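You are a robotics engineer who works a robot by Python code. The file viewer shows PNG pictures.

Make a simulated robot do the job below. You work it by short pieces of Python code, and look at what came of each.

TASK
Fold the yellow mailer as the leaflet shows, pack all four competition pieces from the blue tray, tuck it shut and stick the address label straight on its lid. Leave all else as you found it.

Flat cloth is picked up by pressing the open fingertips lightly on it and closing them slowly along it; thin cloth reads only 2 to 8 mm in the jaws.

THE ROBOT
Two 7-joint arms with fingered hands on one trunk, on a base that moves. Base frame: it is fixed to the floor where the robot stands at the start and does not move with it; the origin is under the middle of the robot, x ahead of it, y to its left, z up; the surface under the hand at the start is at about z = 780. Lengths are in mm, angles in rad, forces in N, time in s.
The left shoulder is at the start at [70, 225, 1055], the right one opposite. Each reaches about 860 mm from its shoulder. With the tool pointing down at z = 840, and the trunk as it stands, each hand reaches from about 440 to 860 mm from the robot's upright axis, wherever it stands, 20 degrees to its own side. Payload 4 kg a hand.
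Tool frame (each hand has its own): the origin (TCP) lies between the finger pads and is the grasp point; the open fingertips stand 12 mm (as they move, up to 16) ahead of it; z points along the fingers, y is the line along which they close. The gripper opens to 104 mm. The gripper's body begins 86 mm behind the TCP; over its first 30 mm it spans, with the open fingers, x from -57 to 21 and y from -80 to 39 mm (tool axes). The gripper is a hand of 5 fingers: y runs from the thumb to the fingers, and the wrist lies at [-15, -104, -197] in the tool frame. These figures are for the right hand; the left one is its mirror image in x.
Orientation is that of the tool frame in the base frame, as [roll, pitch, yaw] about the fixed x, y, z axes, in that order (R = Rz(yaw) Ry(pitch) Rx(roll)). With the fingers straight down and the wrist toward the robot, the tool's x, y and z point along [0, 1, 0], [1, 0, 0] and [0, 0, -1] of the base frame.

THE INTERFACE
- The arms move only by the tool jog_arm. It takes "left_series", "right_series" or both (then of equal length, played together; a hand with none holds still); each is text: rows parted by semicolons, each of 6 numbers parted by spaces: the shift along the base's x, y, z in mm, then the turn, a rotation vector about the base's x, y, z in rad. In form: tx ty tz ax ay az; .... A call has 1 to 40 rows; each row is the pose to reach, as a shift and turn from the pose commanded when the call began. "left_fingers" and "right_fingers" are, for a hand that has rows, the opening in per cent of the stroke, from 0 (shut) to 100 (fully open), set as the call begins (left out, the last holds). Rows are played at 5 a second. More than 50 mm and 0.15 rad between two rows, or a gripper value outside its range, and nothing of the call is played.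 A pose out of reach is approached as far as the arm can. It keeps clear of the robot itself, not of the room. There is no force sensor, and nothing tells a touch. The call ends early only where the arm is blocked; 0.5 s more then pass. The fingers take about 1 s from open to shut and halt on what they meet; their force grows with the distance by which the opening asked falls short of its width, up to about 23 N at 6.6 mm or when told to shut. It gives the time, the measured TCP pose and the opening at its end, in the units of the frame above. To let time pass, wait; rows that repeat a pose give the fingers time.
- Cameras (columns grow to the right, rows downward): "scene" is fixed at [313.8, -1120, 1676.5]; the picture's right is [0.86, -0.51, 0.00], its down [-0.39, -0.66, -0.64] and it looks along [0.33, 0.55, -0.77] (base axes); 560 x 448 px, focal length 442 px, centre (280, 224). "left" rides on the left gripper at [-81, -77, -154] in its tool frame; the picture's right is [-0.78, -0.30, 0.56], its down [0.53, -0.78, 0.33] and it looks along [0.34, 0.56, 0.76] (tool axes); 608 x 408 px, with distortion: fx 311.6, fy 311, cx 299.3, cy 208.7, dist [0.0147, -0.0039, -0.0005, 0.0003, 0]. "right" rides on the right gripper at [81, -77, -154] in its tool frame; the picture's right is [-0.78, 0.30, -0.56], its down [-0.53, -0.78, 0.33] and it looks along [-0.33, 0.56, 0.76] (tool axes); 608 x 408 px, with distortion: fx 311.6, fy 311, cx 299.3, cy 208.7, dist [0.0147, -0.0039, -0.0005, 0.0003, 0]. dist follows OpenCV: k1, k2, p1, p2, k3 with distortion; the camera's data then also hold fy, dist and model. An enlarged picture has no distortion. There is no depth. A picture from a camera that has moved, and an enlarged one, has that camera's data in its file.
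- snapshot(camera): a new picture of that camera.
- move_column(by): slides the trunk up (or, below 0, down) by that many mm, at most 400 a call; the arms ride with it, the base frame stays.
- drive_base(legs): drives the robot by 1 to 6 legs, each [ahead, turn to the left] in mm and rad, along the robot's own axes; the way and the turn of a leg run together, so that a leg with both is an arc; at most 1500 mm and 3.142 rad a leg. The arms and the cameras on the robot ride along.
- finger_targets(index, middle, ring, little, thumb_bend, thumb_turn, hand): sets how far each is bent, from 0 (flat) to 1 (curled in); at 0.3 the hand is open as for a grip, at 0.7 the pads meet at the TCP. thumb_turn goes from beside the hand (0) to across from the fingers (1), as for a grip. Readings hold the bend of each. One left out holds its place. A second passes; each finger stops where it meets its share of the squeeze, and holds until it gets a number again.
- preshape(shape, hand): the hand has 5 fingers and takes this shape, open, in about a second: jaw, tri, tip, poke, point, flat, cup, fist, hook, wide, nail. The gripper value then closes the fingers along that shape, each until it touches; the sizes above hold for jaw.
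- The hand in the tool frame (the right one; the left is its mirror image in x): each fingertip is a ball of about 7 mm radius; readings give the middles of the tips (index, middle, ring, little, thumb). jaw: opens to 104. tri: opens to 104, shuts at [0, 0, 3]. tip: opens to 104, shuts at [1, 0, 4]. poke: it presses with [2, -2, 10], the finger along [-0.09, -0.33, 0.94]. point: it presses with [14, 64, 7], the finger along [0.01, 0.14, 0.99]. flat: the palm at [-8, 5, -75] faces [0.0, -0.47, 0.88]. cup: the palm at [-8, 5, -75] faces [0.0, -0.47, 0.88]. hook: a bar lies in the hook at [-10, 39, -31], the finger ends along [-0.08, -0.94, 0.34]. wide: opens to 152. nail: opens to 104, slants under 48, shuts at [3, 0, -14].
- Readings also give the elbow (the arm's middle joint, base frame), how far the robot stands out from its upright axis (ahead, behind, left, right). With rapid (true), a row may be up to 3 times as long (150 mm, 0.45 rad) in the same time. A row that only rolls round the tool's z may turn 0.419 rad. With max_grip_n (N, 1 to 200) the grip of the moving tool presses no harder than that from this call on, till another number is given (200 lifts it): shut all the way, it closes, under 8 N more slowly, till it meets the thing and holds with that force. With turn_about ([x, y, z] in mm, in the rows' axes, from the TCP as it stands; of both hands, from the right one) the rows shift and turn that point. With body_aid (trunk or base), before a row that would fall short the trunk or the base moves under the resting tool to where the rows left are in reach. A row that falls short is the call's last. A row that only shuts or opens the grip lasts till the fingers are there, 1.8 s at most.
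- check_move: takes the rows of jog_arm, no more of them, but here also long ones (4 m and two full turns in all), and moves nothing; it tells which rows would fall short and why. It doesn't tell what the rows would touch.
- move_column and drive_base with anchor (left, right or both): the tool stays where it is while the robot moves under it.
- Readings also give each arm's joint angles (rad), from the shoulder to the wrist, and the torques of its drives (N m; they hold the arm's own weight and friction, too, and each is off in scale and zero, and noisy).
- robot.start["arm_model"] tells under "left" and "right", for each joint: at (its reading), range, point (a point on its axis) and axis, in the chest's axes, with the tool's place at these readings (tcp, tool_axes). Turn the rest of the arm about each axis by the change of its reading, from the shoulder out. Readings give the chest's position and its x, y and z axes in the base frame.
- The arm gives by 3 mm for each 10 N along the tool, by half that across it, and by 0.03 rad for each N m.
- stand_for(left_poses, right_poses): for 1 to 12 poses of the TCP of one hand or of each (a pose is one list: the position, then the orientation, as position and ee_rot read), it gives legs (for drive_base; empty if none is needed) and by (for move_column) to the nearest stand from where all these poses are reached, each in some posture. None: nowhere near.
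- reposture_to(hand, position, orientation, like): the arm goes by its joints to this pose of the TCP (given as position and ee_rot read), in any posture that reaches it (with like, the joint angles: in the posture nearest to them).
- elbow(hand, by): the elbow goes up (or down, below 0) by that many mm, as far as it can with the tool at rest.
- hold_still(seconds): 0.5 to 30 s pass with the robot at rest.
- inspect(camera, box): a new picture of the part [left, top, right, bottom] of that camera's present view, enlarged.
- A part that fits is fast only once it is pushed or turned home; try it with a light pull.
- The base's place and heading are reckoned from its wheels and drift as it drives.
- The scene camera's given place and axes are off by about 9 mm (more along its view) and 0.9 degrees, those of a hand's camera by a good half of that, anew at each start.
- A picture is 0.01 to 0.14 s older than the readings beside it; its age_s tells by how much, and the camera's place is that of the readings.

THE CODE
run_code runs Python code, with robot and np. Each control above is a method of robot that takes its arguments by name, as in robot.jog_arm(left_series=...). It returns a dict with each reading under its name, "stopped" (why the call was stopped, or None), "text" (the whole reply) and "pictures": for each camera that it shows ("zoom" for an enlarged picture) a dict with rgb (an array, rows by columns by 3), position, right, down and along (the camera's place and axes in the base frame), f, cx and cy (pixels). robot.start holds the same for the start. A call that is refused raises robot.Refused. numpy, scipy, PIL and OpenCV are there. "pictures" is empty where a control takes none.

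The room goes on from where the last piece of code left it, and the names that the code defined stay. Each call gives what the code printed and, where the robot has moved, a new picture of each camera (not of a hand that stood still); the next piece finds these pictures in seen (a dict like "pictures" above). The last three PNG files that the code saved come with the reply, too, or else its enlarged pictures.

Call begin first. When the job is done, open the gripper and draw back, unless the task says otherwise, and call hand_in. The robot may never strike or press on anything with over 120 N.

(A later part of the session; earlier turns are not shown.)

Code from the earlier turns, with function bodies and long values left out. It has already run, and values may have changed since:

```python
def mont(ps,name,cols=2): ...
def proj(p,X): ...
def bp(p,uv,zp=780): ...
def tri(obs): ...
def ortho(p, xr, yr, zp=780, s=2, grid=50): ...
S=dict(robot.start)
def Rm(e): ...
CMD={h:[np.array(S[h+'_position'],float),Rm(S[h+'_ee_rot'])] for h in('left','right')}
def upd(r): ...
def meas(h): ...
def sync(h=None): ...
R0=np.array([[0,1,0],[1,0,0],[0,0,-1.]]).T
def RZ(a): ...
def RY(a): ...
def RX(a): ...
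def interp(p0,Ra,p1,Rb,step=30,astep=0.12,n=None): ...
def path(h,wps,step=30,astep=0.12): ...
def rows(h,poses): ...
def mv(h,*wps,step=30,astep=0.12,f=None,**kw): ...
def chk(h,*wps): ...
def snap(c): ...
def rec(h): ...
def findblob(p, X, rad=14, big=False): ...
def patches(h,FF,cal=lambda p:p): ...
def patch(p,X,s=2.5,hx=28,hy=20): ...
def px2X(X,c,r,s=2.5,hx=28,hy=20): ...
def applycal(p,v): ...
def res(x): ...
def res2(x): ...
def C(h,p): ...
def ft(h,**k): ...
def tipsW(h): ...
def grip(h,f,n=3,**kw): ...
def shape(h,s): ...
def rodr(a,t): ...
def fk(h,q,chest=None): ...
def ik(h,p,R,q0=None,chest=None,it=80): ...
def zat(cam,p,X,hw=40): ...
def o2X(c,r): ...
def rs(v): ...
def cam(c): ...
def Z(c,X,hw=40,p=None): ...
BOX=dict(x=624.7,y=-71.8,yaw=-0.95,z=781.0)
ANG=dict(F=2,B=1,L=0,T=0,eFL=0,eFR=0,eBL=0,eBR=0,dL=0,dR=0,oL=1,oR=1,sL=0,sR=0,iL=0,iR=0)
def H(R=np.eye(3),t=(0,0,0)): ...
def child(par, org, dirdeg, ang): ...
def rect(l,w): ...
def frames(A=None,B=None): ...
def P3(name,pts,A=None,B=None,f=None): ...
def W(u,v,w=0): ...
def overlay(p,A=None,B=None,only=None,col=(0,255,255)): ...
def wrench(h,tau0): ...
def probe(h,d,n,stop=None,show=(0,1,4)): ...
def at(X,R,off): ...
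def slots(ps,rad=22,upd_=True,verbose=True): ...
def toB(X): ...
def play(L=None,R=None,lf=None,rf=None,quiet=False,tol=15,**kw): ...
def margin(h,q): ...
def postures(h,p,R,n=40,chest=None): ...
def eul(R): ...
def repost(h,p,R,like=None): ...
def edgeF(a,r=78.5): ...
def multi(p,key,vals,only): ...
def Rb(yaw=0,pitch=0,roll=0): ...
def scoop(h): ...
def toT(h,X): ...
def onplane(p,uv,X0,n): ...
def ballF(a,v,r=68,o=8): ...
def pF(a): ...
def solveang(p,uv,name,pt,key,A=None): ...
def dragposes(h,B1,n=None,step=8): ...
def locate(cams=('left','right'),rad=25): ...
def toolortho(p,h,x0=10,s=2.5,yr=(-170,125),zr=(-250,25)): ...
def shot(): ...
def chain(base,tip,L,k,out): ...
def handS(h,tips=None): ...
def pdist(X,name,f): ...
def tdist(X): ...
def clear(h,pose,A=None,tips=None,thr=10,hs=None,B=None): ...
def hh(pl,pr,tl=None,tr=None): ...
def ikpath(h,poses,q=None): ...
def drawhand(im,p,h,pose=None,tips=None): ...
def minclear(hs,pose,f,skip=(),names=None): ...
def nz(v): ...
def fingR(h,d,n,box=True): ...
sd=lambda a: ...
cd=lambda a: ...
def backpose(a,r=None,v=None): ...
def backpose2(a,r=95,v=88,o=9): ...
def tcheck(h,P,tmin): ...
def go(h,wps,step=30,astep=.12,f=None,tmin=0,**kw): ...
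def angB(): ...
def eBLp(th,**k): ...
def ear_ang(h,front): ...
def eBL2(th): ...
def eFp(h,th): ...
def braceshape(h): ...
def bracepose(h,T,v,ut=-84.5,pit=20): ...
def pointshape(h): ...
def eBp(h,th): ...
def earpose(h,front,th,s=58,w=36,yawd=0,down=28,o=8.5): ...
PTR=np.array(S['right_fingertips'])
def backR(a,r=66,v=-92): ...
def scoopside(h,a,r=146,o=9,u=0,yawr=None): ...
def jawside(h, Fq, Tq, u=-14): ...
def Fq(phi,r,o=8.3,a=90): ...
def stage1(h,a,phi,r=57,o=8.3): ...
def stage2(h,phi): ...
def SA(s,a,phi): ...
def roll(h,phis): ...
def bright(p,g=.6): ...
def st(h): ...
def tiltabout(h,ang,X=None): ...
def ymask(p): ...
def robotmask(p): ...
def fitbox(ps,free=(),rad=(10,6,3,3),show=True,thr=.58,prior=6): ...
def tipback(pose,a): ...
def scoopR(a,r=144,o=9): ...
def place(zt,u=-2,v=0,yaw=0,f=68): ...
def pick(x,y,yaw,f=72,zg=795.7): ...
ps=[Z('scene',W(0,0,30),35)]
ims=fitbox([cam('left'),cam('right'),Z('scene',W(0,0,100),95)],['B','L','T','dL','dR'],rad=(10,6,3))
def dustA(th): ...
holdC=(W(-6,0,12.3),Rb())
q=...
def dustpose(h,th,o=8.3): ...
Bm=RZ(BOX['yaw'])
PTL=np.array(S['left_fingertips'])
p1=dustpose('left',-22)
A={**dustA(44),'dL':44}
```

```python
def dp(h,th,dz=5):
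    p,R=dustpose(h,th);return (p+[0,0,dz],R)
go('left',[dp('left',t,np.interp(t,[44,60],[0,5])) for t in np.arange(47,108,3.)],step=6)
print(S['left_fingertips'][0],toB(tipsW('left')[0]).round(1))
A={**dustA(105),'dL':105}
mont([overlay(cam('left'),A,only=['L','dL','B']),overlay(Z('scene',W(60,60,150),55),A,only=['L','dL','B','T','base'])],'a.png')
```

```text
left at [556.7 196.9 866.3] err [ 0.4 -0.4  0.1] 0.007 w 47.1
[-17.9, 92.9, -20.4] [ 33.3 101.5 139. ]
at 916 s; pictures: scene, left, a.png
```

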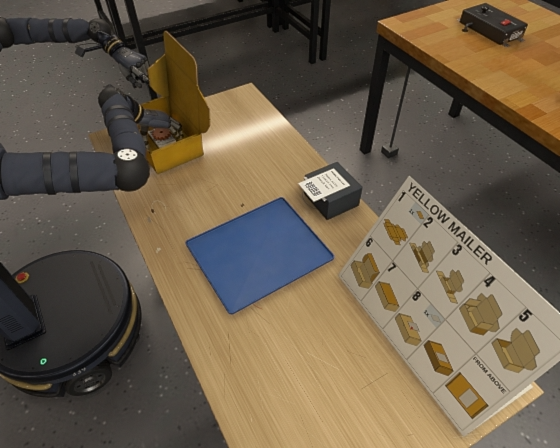

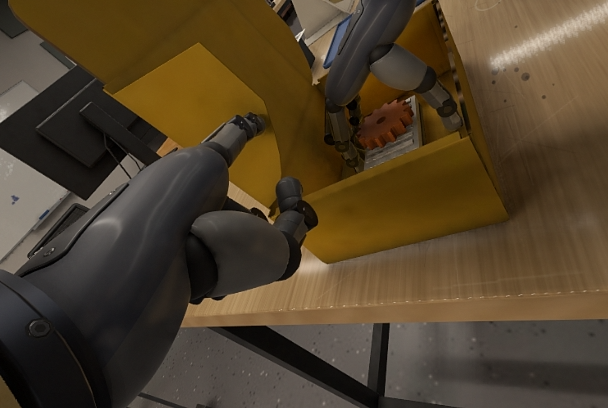

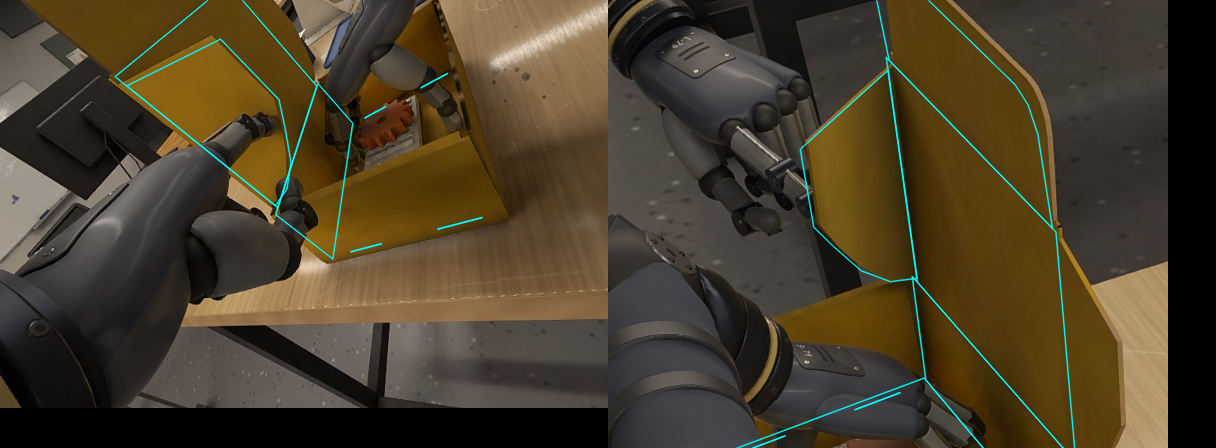

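```python
go('left',[dp('left',t) for t in np.arange(108,134,3.)],step=6)
print(S['left_fingertips'][0],toB(tipsW('left')[0]).round(1))
A={**dustA(133),'dL':133}
ps=[overlay(cam('left'),A,only=['L','dL','B'])]
go('left',[dp('left',t) for t in np.arange(128,60,-5.)],step=8)
go('left',[CMD['left'][0]+Bm@[-30,60,30]])
ANG.update(dL=90)
ims=fitbox([cam('left'),Z('scene',W(30,0,150),75)],['B','L','T','dL','dR'],rad=(12,6,3))
mont(ps+ims,'a.png',3)
```

```text
left at [560.2 174.2 868.5] err [-0.5  0.6 -0.7] 0.004 w 48.4
[-11.4, 92.5, -22.5] [ 47.9  83.4 142.9]
left at [558.5 232.5 853.7] err [-1.2 -0.   0.4] 0.004 w 50.3
left at [525.3 289.3 883.7] err [-1.2 -1.5  0.4] 0.004 w 50.3
{'x': 540.7, 'y': 17.1, 'yaw': 3.9, 'B': 81.2, 'L': 1.3, 'T': 3.5, 'dL': 83.4, 'dR': 5.1} n [208, 132] mad 1.3
at 923 s; pictures: scene, left, a.png
```

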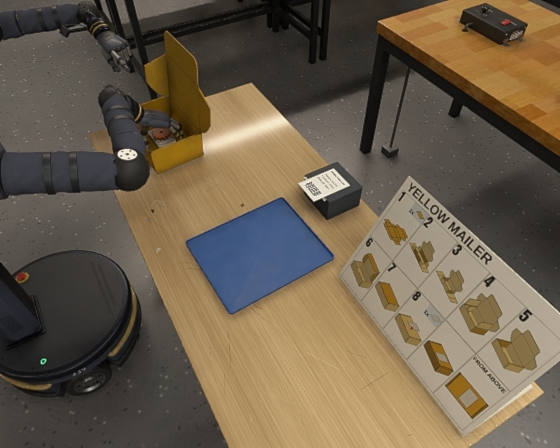

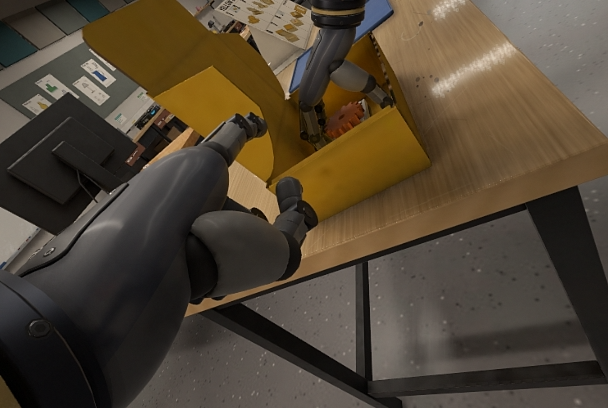

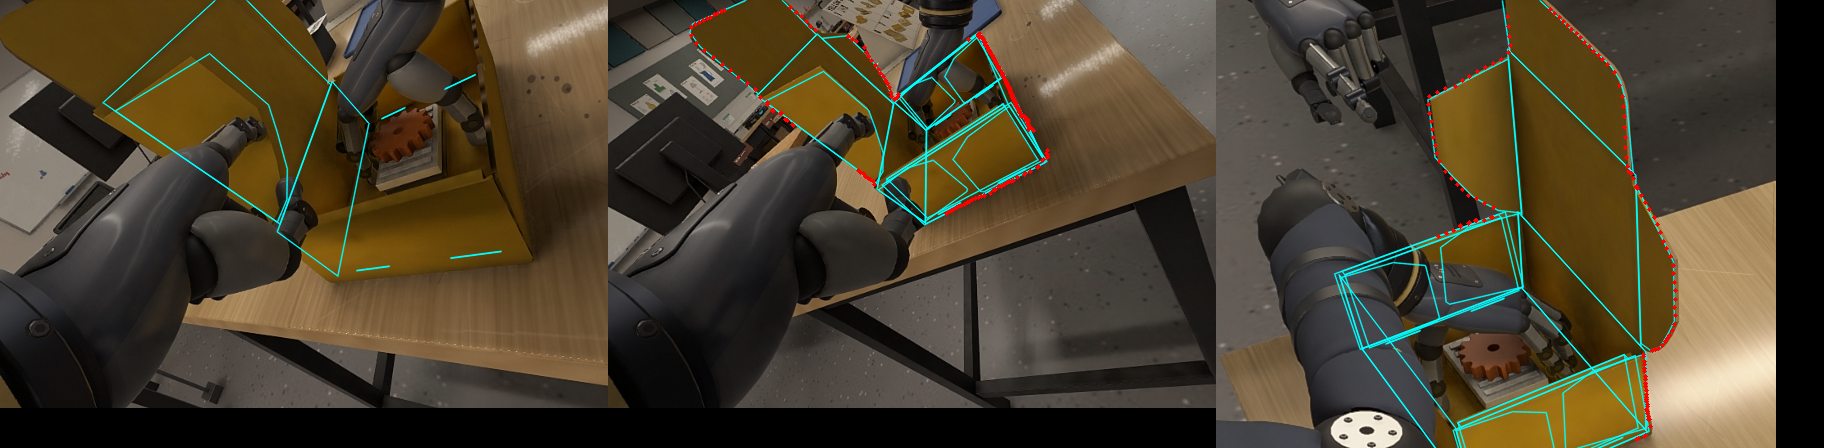

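```python
import inspect as _i
ps=[cam('scene'),cam('left'),cam('right')]
zz=Z('scene',W(40,0,120),220)
mont([overlay(zz,only=['L','T','dL','dR','B','F']),overlay(ps[1],only=['L','T','dL','dR','B','F']),ps[2]['rgb'],ps[0]['rgb']],'a.png',2)
```

```text
at 923 s; pictures: a.png
```

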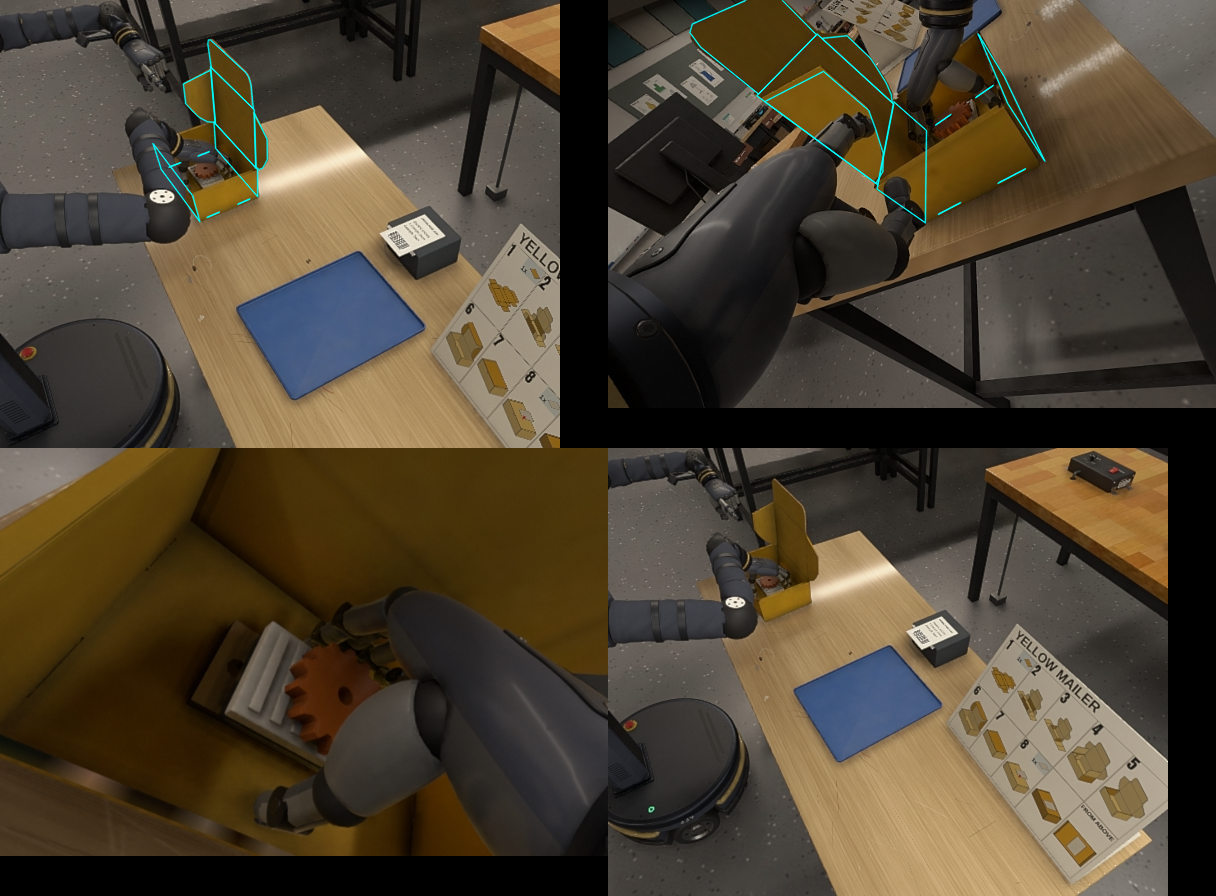

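```python
for th in(60,80,100,120,132,140,145,150):
    P=dp('left',th)
    print(th,P[0].round(0),toB(P[0]+P[1]@PTL[0]).round(0),clear('left',P,{**dustA(th),'dL':th}),hh(P,meas('right')))
```

```text
60 [557. 237. 852.] [ 33. 138. 129.] index3/dL:0.4 index2/dL:9.4 index3/cam:105
80 [549. 224. 858.] [ 30. 125. 135.] index3/dL:0.4 index2/cam:96
100 [550. 207. 864.] [ 36. 109. 141.] index3/dL:0.8 index2/cam:93
120 [554. 188. 868.] [ 45.  91. 145.] index3/dL:1.6 index3/palm:86
132 [557. 177. 869.] [ 50.  81. 146.] index3/dL:2.1 index3/palm:79
140 [561. 170. 869.] [ 55.  75. 146.] index3/dL:2.4 index3/palm:76
145 [565. 167. 868.] [ 58.  71. 145.] index3/dL:2.5 index3/palm:74
150 [568. 165. 868.] [ 61.  68. 144.] index3/dL:2.6 index3/palm:74
at 923 s; pictures: none, as the robot has not moved
```

```python
mv('left',*[dp('left',t) for t in(70,80,90,100,110,120,128,135,141,146)],step=12)
upd(robot.hold_still(seconds=1))
z1=Z('scene',W(50,60,150),130);l1=cam('left')
mv('left',*[dp('left',t) for t in(135,120,100,80,60)],step=15)
z2=Z('scene',W(50,60,150),130);l2=cam('left')
mont([overlay(z1,{**dustA(146),'dL':146},only=['dL','L']),overlay(l1,{**dustA(146),'dL':146},only=['dL','L']),multi(z2,'dL',[80,90,100],['dL']),multi(l2,'dL',[80,90,100],['dL'])],'a.png',2)
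```

```text
left at [564.4 167.3 869.2] err [-0.9  0.5  1.1] 0.004 w 55.5
left at [557.7 238.6 854.1] err [0.2 1.3 1.8] 0.003 w 50.7
at 931 s; pictures: scene, left, a.png
```

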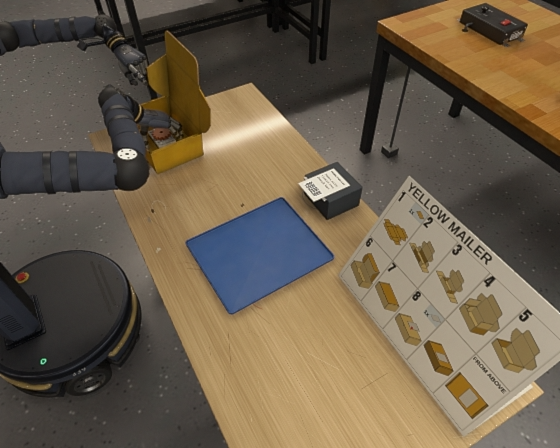

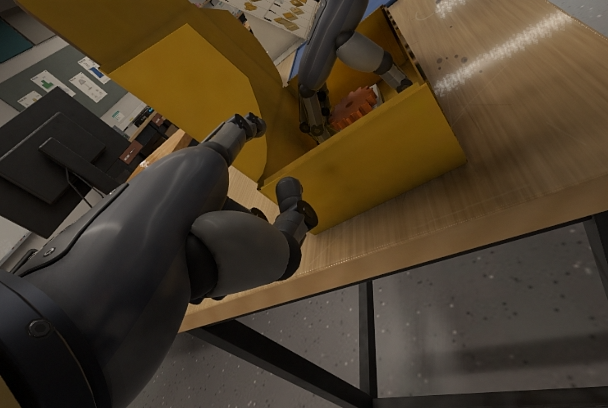

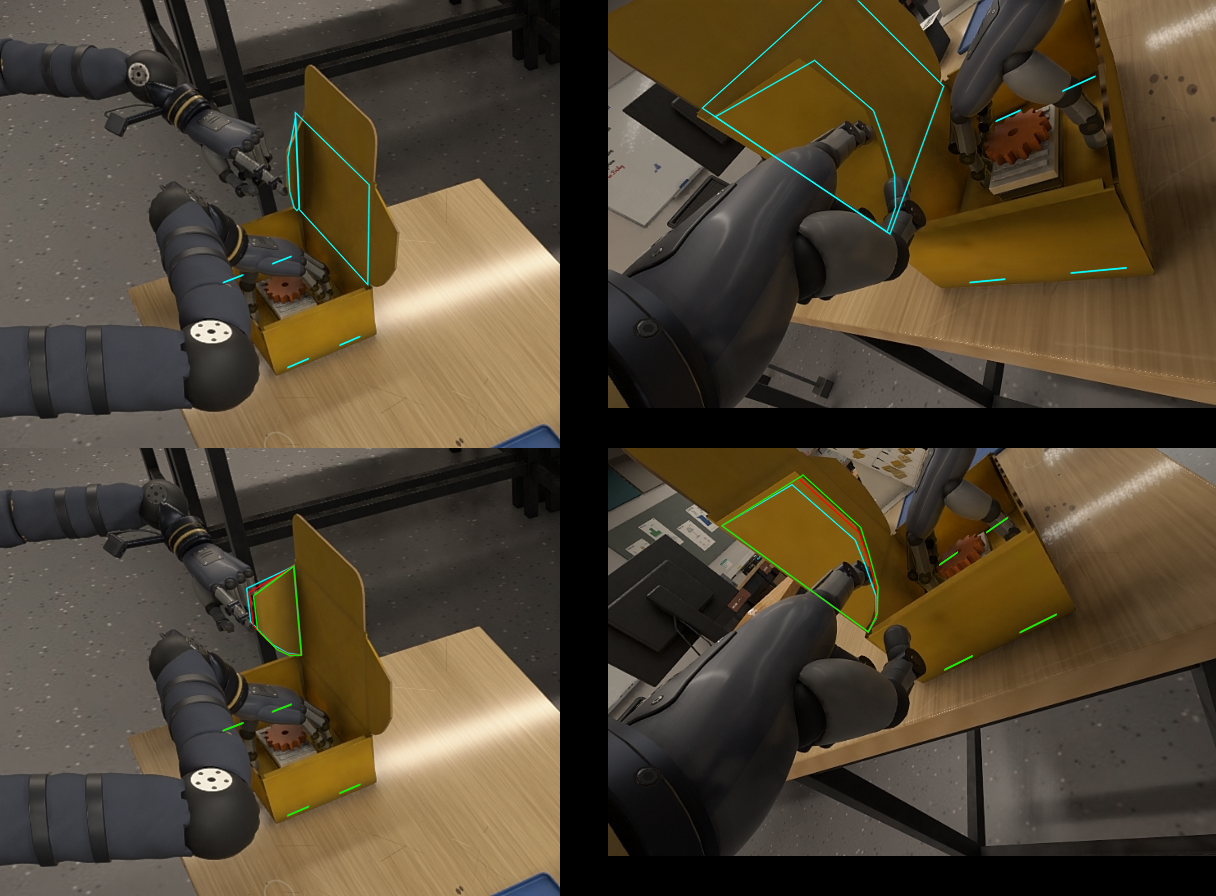

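```python
p,R=CMD['left'];mv('left',p+[-10,60,30],p+[-30,110,80])
p,R=CMD['right'];mv('right',p+[0,0,22],step=11);mv('right',p+[0,0,70],p+[0,0,150],step=20)
ps=[Z('scene',W(40,0,130),200),cam('left'),cam('right')]
ims=fitbox(ps,['B','L','T','dL','dR'])
mont(ims,'a.png',2)
```

```text
left at [527.4 346.2 931.7] err [-0.1 -1.1 -0.6] 0.004 w 50.7
right at [536.5  14.7 802.3] err [0.2 0.7 0. ] 0.005 w 82.4
right at [536.3  13.5 930.5] err [ 0.  -0.5  0.2] 0.005 w 82.4
{'x': 542.2, 'y': 17.2, 'yaw': 3.1, 'B': 82.9, 'L': -0.9, 'T': 2.7, 'dL': 100.3, 'dR': 2.8} n [225, 335, 108] mad 1.2
at 935 s; pictures: scene, right, left, a.png
```

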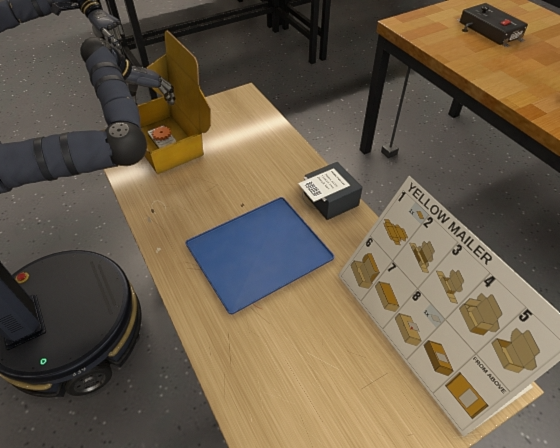

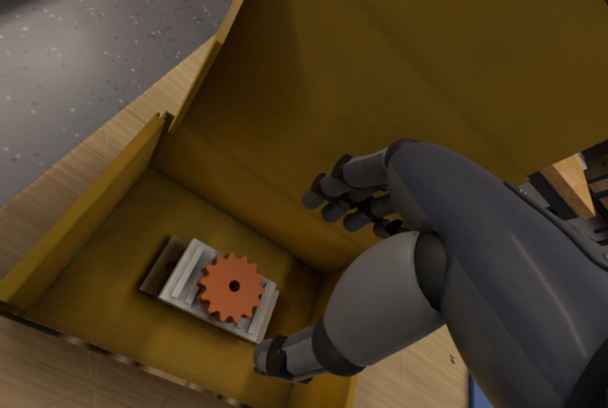

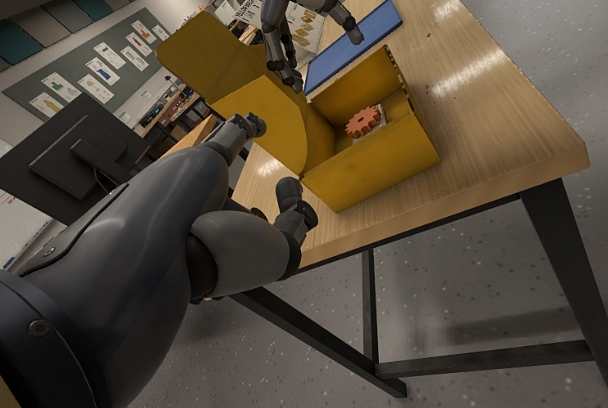

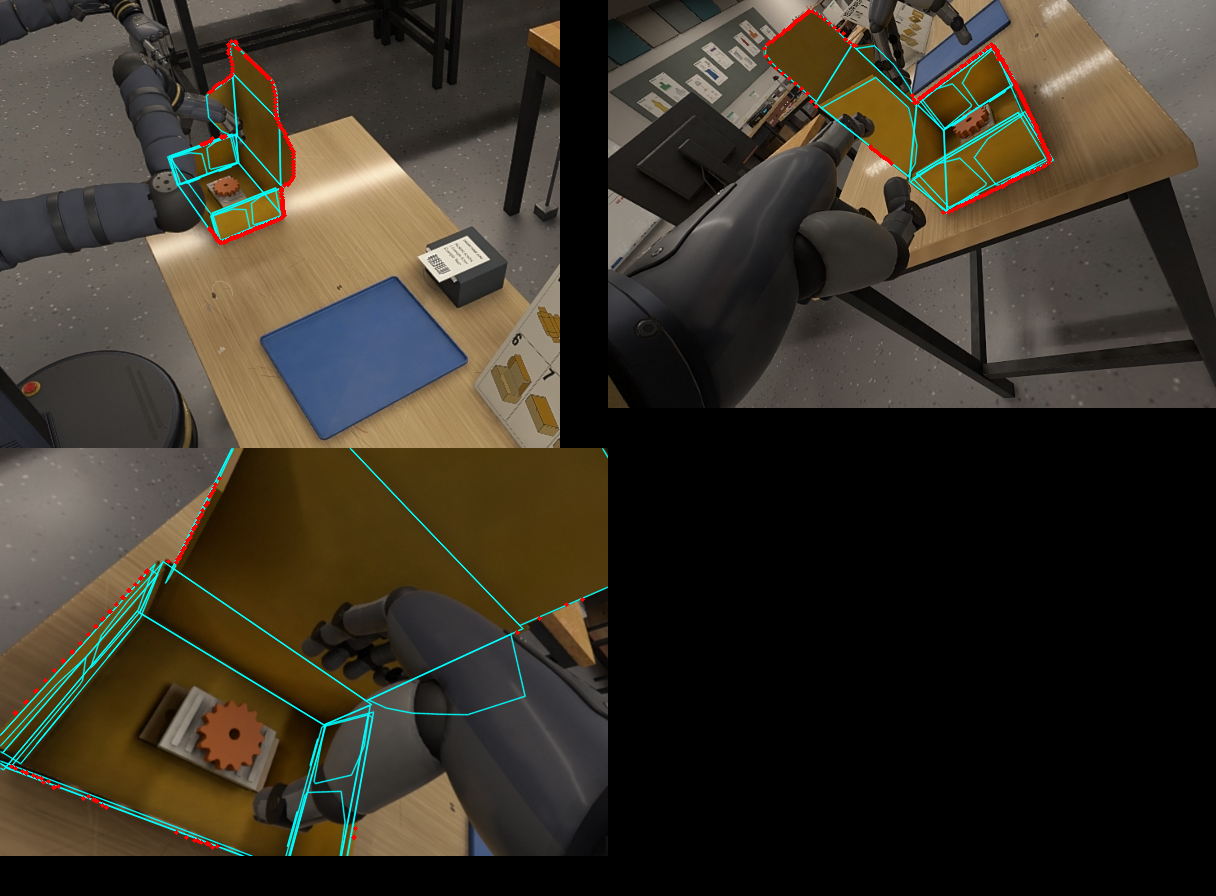

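```python
print(holdC)
p,R=CMD['right']
P0=dustpose('right',-22);print(P0[0],toB(P0[0]))
for w in [p+[-30,0,40],p+[-40,-120,50],p+[-30,-240,50]]:
    print(clear('right',(w,R)))
mv('right',p+[-30,0,40],p+[-40,-120,50],p+[-30,-260,50],step=40)
PTR=pointshape('right');print(PTR)
shape('left','jaw');grip('left',80,n=5)
print(S['left_fingertips'],S['left_width'])
hold=(W(-6,0,12.3),Rb())
for dz in(0,20,50,100,150,190):
    print(dz,clear('left',(hold[0]+[0,0,dz],hold[1])))
for th in(-22,0,30,60,100,130,146):
    P=dp('right',th) if th>50 else dustpose('right',th)
    print(th,P[0].round(0),clear('right',P,{**dustA(th),'dR':max(th,3)}),hh(hold,P))
```

```text
(array([536.2980349 ,  13.96780286, 793.3       ]), array([[-0.05442655,  0.99851778,  0.        ],
       [ 0.99851778,  0.05442655,  0.        ],
       [ 0.        ,  0.        , -1.        ]]))
[ 671.79410418 -201.39097657  837.19172352] [ 117.76922094 -225.21464347   56.19172352]



right at [ 506.4 -245.9  979.9] err [ 0.1  0.1 -0.4] 0.001 w 82.4
[[ 12.4  96.6 -24.4]
 [-10.6  -7.5 -58.2]
 [-25.2 -10.2 -62.5]
 [-36.7  -9.6 -66.1]
 [ 17.9  30.8 -26. ]]
[[-6.7, 47.4, 4.0], [11.0, 48.7, 4.1], [27.1, 50.1, 0.2], [42.1, 45.9, -13.4], [0.6, -50.2, 3.2]] 81.3
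0 middle3/base:0.2 index3/base:0.3 thumb3/base:0.9 middle3/table:2.2 index3/table:2.3 thumb3/table:2.9 ring3/base:4.1 ring3/table:6.1
20 
50 
100 
150 
190 
-22 [ 673. -201.  840.]  index1/index3:147
0 [ 653. -209.  843.] index2/dR:0.5 index3/dR:1.4 index1/dR:4.2 index1/index3:143
30 [ 611. -210.  840.] index3/dR:0.3 index2/dR:5.9 index1/index3:128
60 [ 587. -200.  852.] index3/dR:0.7 cam/index3:108
100 [ 576. -171.  864.] index3/dR:0.3 palm/index3:95
130 [ 579. -142.  868.] index3/dR:0.8 palm/index3:78
146 [ 586. -130.  867.] index3/dR:1 palm/index3:73
at 946 s; pictures: scene, right, left
```

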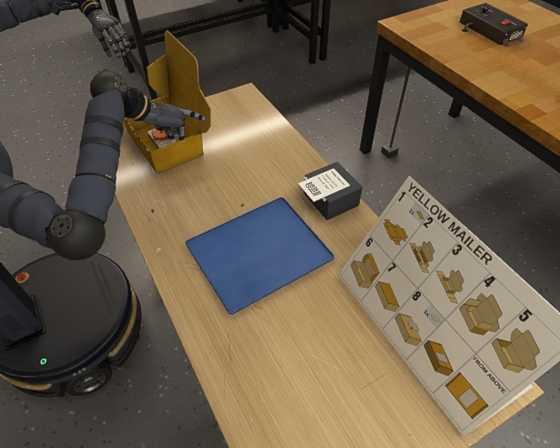

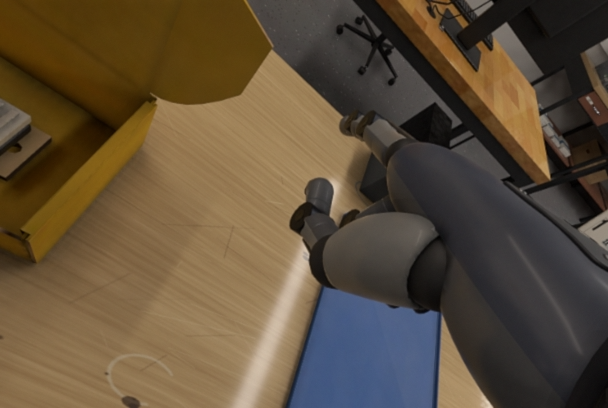

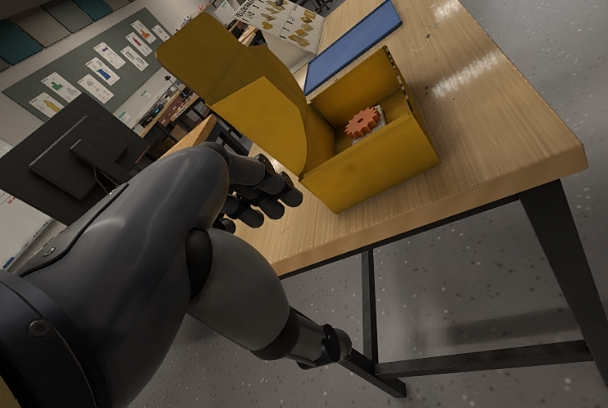

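```python
P0=dustpose('right',-22)
wr=[(np.array([560,-330,960.]),CMD['right'][1]),(P0[0]+[0,-90,60],P0[1]),(P0[0]+[0,-80,0],P0[1])]
PR=path('right',wr)
print([clear('right',q) for q in PR])
go('right',wr)
p,R=CMD['left']
wl=[(np.array([490,280,990.]),Rb()),(hold[0]+[-50,80,190],Rb()),(hold[0]+[-20,0,170],Rb()),(hold[0]+[0,0,100],Rb())]
PL=path('left',wl);print([clear('left',q,thr=20) for q in PL])
go('left',wl)
ps=[Z('scene',W(40,0,130),200),cam('left'),cam('right')]
ims=fitbox(ps,['B','L','T','dR'])
mont(ims,'a.png',2)
```

```text
['', '', '', '', '', '', '', '', '', '', '', '', '', '', '', '', '', '', '', '']
NOT PLAYED right hand would fall short: row 17, 18, 19, 20 (row 17: the arm is stretched; short by 7.0 mm and 0.07 rad; no clear posture reaches the last pose from here; it does with the base 100.0 mm ahead and 0.0 to the left; it does with the tool turned by [-0.017, -0.489, -0.192] rad about the base axes; with body_aid the robot looks for a place from which the rows are in reach)
right fingertips at the last pose, as now bent (base frame): [[663.0, -201.0, 899.0], [681.0, -310.0, 891.0], [696.0, -314.0, 894.0], [708.0, -316.0, 898.0], [655.0, -261.0, 876.0]]
Traceback (most recent call last):
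  File "code120", line 5, in <module>
    go('right',wr)
    ~~^^^^^^^^^^^^
  File "code58", line 9, in go
    return play(L=P,lf=f,**kw) if h=='left' else play(R=P,rf=f,**kw)
                                                 ~~~~^^^^^^^^^^^^^^^
  File "code23", line 15, in play
    if 'every row is in reach' not in c['text']: print('NOT PLAYED',c['text']); raise RuntimeError('reach')
                                                                                ^^^^^^^^^^^^^^^^^^^^^^^^^^^
RuntimeError: reach
at 946 s; pictures: scene
```

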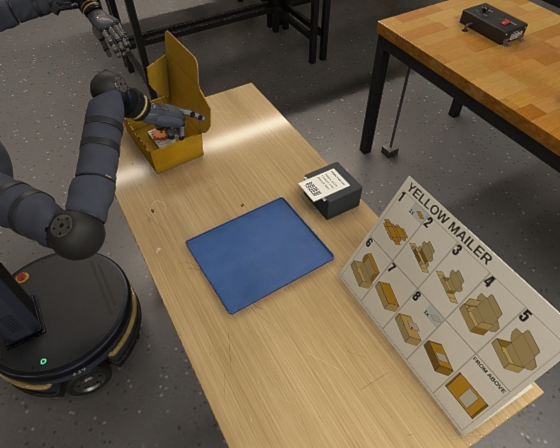

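```python
def dustposeR(th,o=8.3,dz=0):
    g=-1;k='dR';h='right'
    r=np.interp(th,[0,30,70,135],[44,44,56,58]);s=np.interp(th,[0,30,70,135],[41,41,44,52])
    X=P3(k,[(s,-g*r,-o)],{**dustA(th),k:th})[0]
    y=np.interp(th,[0,60,135],[19,14,24]);down=14
    d=np.array([sd(y)*cd(down),-g*cd(y)*cd(down),-sd(down)])
    return at(X+[0,0,dz],fingR(h,d,[0,0,1]),PTR[0])
for th in(-30,-22,-10,0,10,20,30,45,60,100,130,146):
    P=dustposeR(th,dz=5*(th>50));wrist=P[0]+P[1]@[-15,-104,-197]
    print(th,P[0].round(0),round(np.linalg.norm(wrist-[70,-225,1055])),clear('right',P,{**dustA(th),'dR':max(th,3)}),hh(hold,P))
P0=dustposeR(-28)
wr=[(np.array([560,-300,950.]),CMD['right'][1]),(P0[0]+[-25,-70,60],P0[1]),(P0[0]+[-10,-50,10],P0[1]),P0]
PR=path('right',wr)
print([clear('right',q) for q in PR])
print(robot.check_move(right_series=rows('right',PR))['text'])
```

```text
-30 [ 656. -197.  840.] 571 index1/dR:7.4 index2/dR:8.5 index1/index3:146
-22 [ 651. -201.  840.] 568 index1/dR:4.6 index2/dR:4.6 index1/index3:147
-10 [ 644. -206.  841.] 562 index2/dR:-0.5 index1/dR:0.2 index3/dR:4.6 index1/index3:146
0 [ 631. -208.  843.] 550 index2/dR:-5.3 index3/dR:-1.9 index1/dR:-0.1 index1/index3:143
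10 [ 609. -211.  843.] 532 index2/dR:-2.1 index3/dR:-0.8 index1/dR:1.4 index1/index3:135
20 [ 601. -211.  842.] 528 index3/dR:0.3 index2/dR:1.4 index1/dR:6.5 index1/index3:132
30 [ 596. -210.  840.] 524 index3/dR:0.3 index2/dR:3.7 index1/index3:128
45 [ 587. -206.  843.] 518 index3/dR:0.3 index2/dR:6.8 cam/index2:121
60 [ 579. -200.  852.] 511 index3/dR:0.7 index2/dR:9.7 cam/index3:108
100 [ 572. -170.  864.] 481 index3/dR:0.3 palm/index3:95
130 [ 578. -142.  868.] 468 index3/dR:0.8 palm/index3:78
146 [ 586. -130.  867.] 472 index3/dR:1 palm/index3:73
['', '', '', '', '', '', '', '', '', '', '', '', '', '', '', '', 'index2/dR:8.2 index3/dR:9', 'index1/dR:4.7 index2/dR:5.3']
every row is in reach
right fingertips at the last pose, as now bent (base frame): [[666.0, -118.0, 899.0], [656.0, -228.0, 891.0], [669.0, -236.0, 894.0], [680.0, -241.0, 897.0], [643.0, -175.0, 875.0]]
at 946 s; pictures: scene
```

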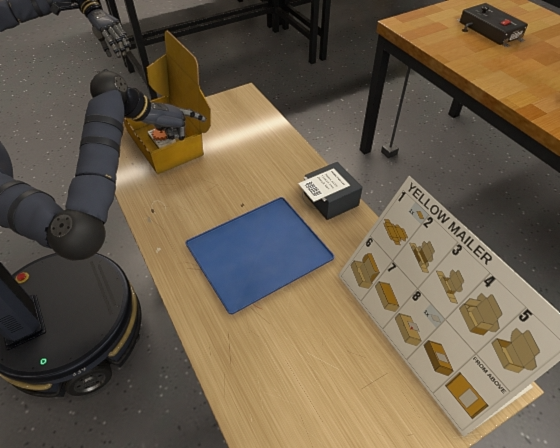

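```python
go('right',wr[:3])
wl=[(np.array([490,280,990.]),Rb()),(hold[0]+[-50,80,190],Rb()),(hold[0]+[-20,0,170],Rb()),(hold[0]+[0,0,100],Rb())]
PL=path('left',wl);print([clear('left',q,thr=20) for q in PL])
go('left',wl)
ps=[Z('scene',W(40,0,130),200),cam('left'),cam('right')]
ims=fitbox(ps,['B','L','T','dR'])
mont(ims,'a.png',2)
```

```text
right at [ 643.6 -248.3  849.7] err [-1.   0.1 -0.1] 0.003 w 50.0
['', '', '', '', '', '', '', '', '', '', '', '', '', '', '', '', '', '', '', '', 'ring2/dL:19 ring3/dL:19.5', '', '', '', '', '']
left at [535.5  16.9 894.4] err [-0.7 -0.   1.1] 0.003 w 81.3
{'x': 543.0, 'y': 15.9, 'yaw': 3.1, 'B': 84.6, 'L': -2.5, 'T': 2.1, 'dR': 1.9} n [260, 75, 99] mad 0.8
at 955 s; pictures: scene, right, left, a.png
```

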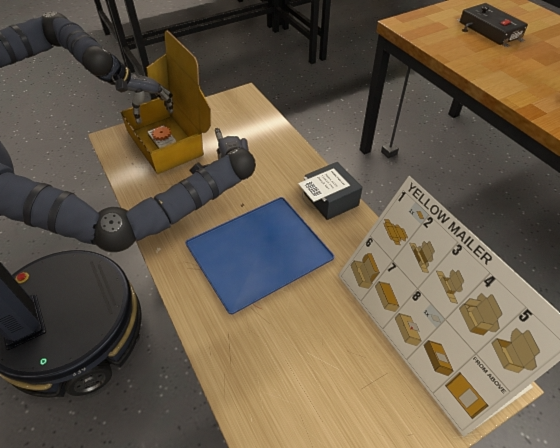

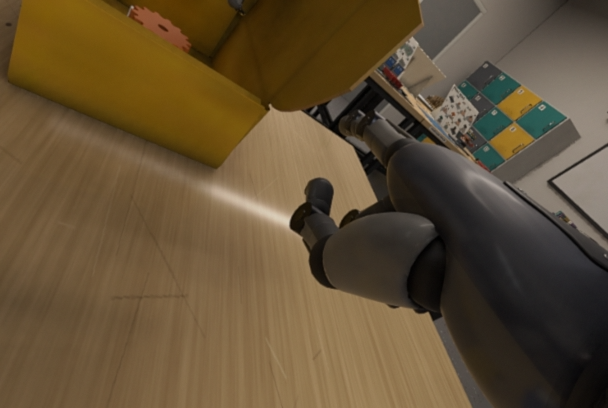

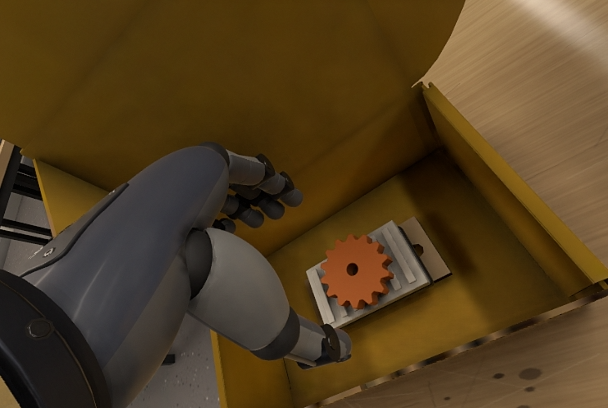

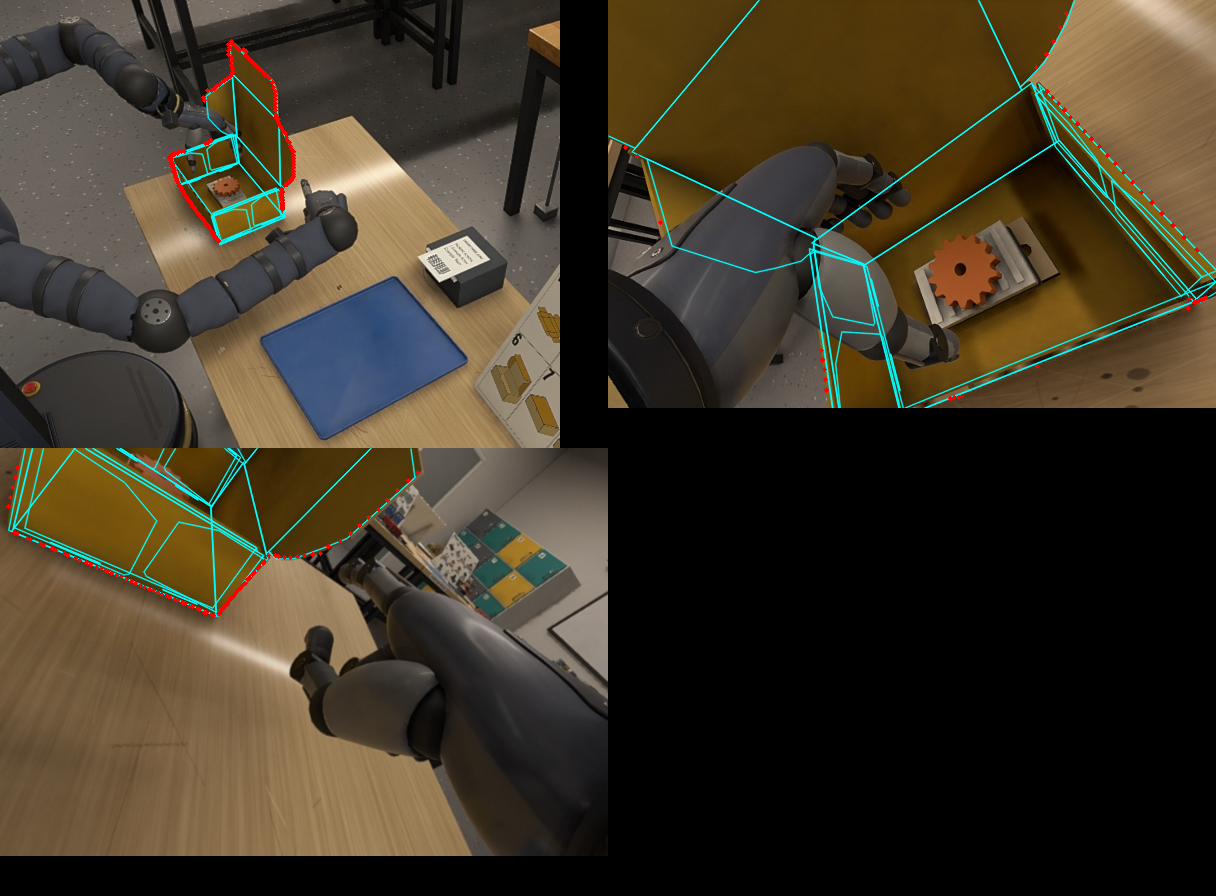

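```python
l=ps[1]
for uv,z in[((306,269),822),((391,221),822),((427,276),822),((331,326),822),((414,216),790),((452,272),790)]:
    print(toB(bp(l,uv,z)).round(0))
hold=(W(-6,0,12.3),Rb())
mv('left',(hold[0]+[0,0,70],hold[1]),hold[0]+[0,0,40],step=12)
l=cam('left');mont([l['rgb']],'a.png',1)
```

```text
[21. 39. 41.]
[ 19. -44.  41.]
[-30. -46.  41.]
[-31.  35.  41.]
[ 27. -59.   9.]
[-28. -60.   9.]
left at [536.7  15.5 833. ] err [-0.4 -0.1 -0.3] 0.003 w 81.3
at 957 s; pictures: scene, left, a.png
```

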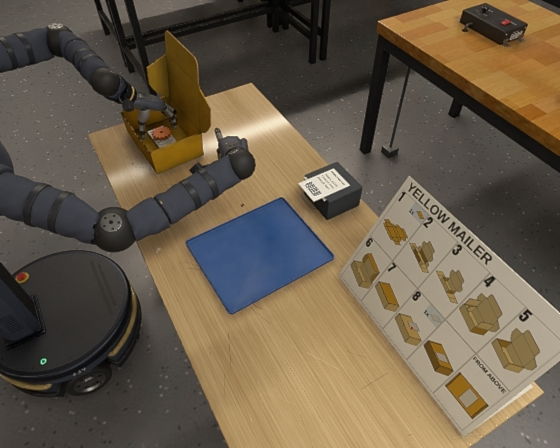

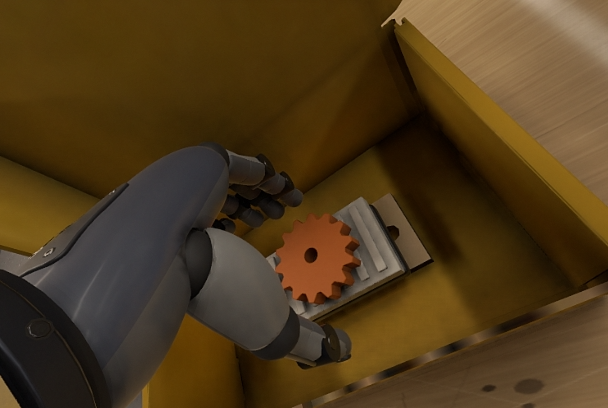

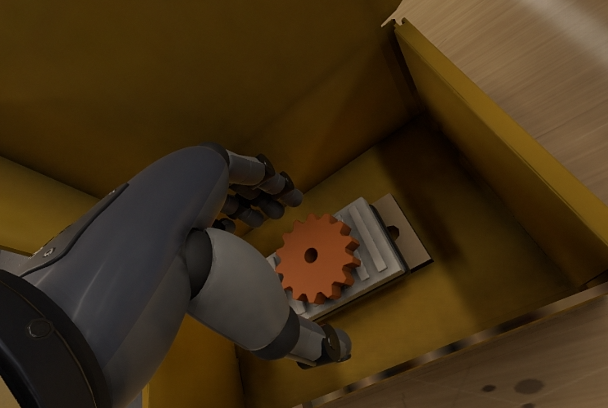

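```python
mv('left',hold[0]+[0,0,15],hold[0]+[0,0,0],hold[0]+[0,0,-13],step=7,tol=20)
go('right',[dustposeR(-28)],step=15)
mv('right',*[dustposeR(t) for t in(-19,-12,-6,0,5,10,17,26,35,44)],step=7)
z1=Z('scene',W(50,-80,130),130);r1=cam('right');l1=cam('left')
A={**dustA(44),'dR':44}
mont([overlay(z1,A,only=['dR','L']),overlay(r1,A,only=['dR','L']),overlay(l1,A,only=['dR','L'])],'a.png',2)
```

```text
left at [538.9  13.8 794.5] err [ 1.8 -1.8 14.2] 0.013 w 80.4
right at [ 652.1 -199.3  841.9] err [-0.1  0.6  1. ] 0.004 w 50.5
right at [ 588.8 -209.   841.2] err [ 0.7 -1.1 -1.9] 0.016 w 55.8
Traceback (most recent call last):
  File "code124", line 4, in <module>
    z1=Z('scene',W(50,-80,130),130);r1=cam('right');l1=cam('left')
  File "code14", line 14, in Z
    p=p or cam(c); return C(c,zat(c,p,X,hw))
                              ~~~^^^^^^^^^^
  File "code13", line 7, in zat
    return z(cam,[int(u-hw),int(v-hh),int(u+hw),int(v+hh)])
TypeError: 'int' object is not callable
at 965 s; pictures: scene, right, left
```

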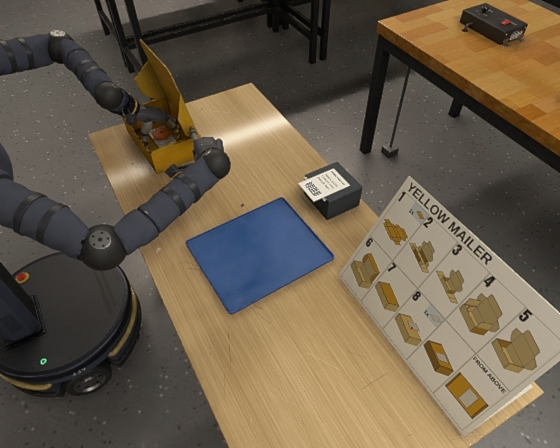

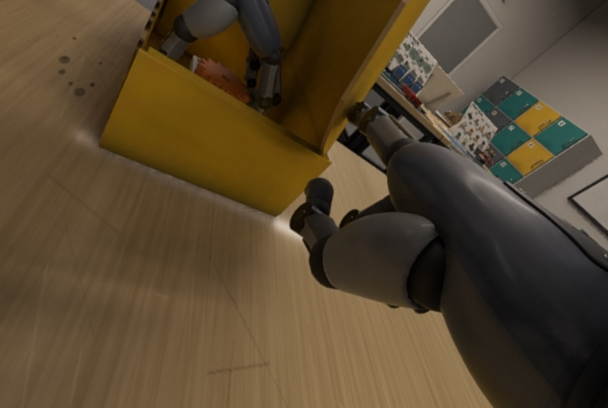

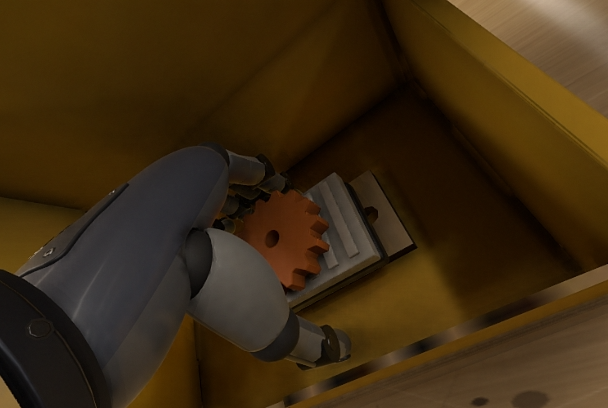

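```python
def _zoom(cam,box): return robot.inspect(camera=cam,box=box)['pictures']['zoom']
def zat(cam,p,X,hw=40):
    uv=proj(p,np.array(X,float)); ar=0.8 if cam=='scene' else 408/608
    W_,H_=(560,448) if cam=='scene' else (608,408)
    h2=hw*ar; u=min(max(uv[0],hw),W_-hw); v=min(max(uv[1],h2),H_-h2)
    return _zoom(cam,[int(u-hw),int(v-h2),int(u+hw),int(v+h2)])
z1=Z('scene',W(30,-30,150),100);r1=cam('right');l1=cam('left')
A={**dustA(44),'dR':44}
A2={'B':91,'L':20,'dR':25}
mont([overlay(z1,A,only=['dR','L','T','F']),overlay(r1,A,only=['dR','L','oR']),overlay(z1,A2,only=['dR','L','T','F']),overlay(r1,A2,only=['dR','L','oR'])],'a.png',2)
print(S['right_fingertips'])
```

```text
[[12.8, 101.0, -31.5], [-10.6, -7.5, -58.2], [-25.2, -10.2, -62.5], [-36.7, -9.6, -66.1], [17.9, 30.8, -26.0]]
at 965 s; pictures: a.png
```

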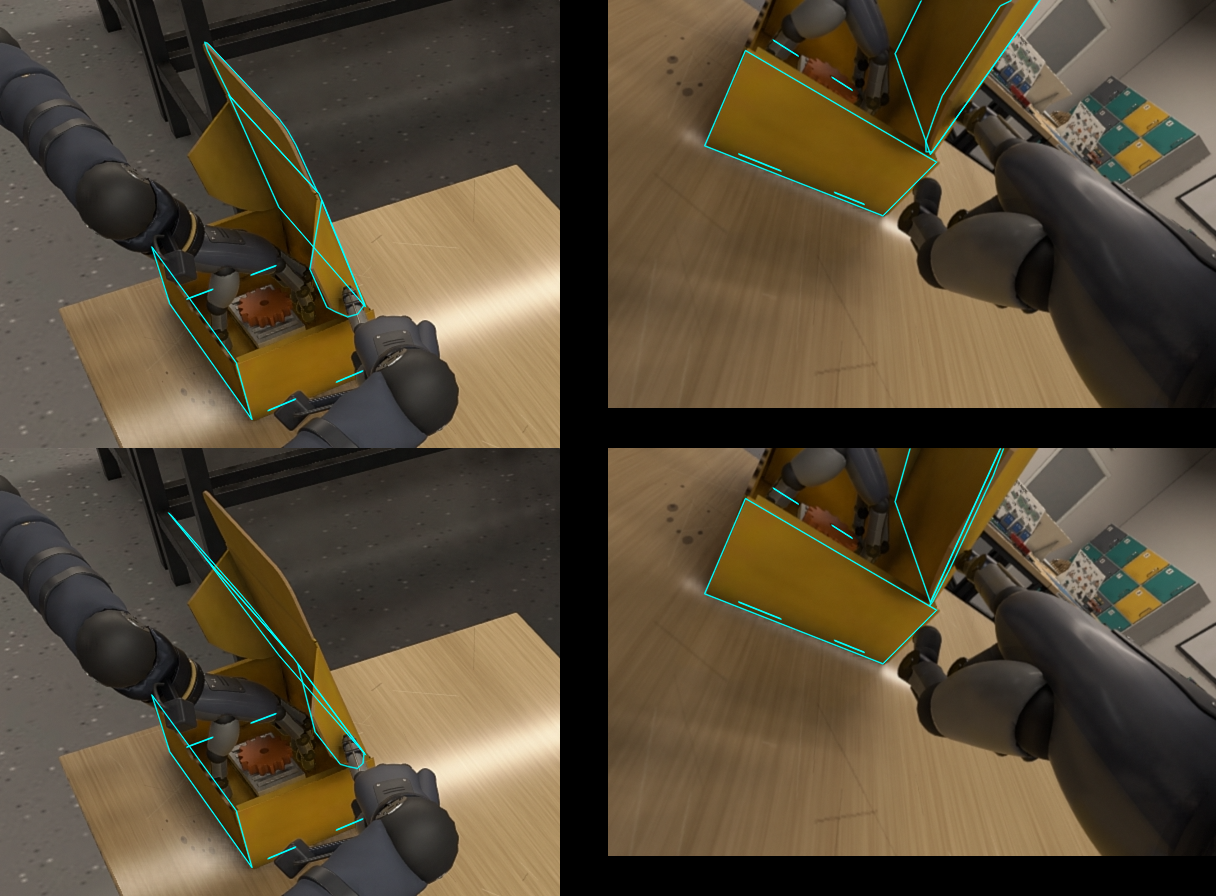

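```python
mv('right',*[dustposeR(t,dz=min(5,(t-44)/4)) for t in(52,60,70,80,90,100,110,120,128,135,140,144)],step=10)
upd(robot.hold_still(seconds=1))
z1=Z('scene',W(30,-30,150),100);r1=cam('right')
mv('right',*[dustposeR(t,dz=5) for t in(135,120,100,80,60)],step=15)
z2=Z('scene',W(30,-30,150),100);r2=cam('right');l2=cam('left')
A={**dustA(144),'dR':144}
mont([overlay(z1,A,only=['dR','L']),overlay(r1,A,only=['dR','L']),multi(z2,'dR',[80,90,100],['dR']),multi(l2,'dR',[80,90,100],['dR'])],'a.png',2)
```

```text
right at [ 584.7 -133.   868. ] err [-1.  -0.8  0.4] 0.010 w 57.9
right at [ 579.8 -201.   850.8] err [ 0.4  0.4 -0.8] 0.005 w 50.3
at 971 s; pictures: scene, right, left, a.png
```

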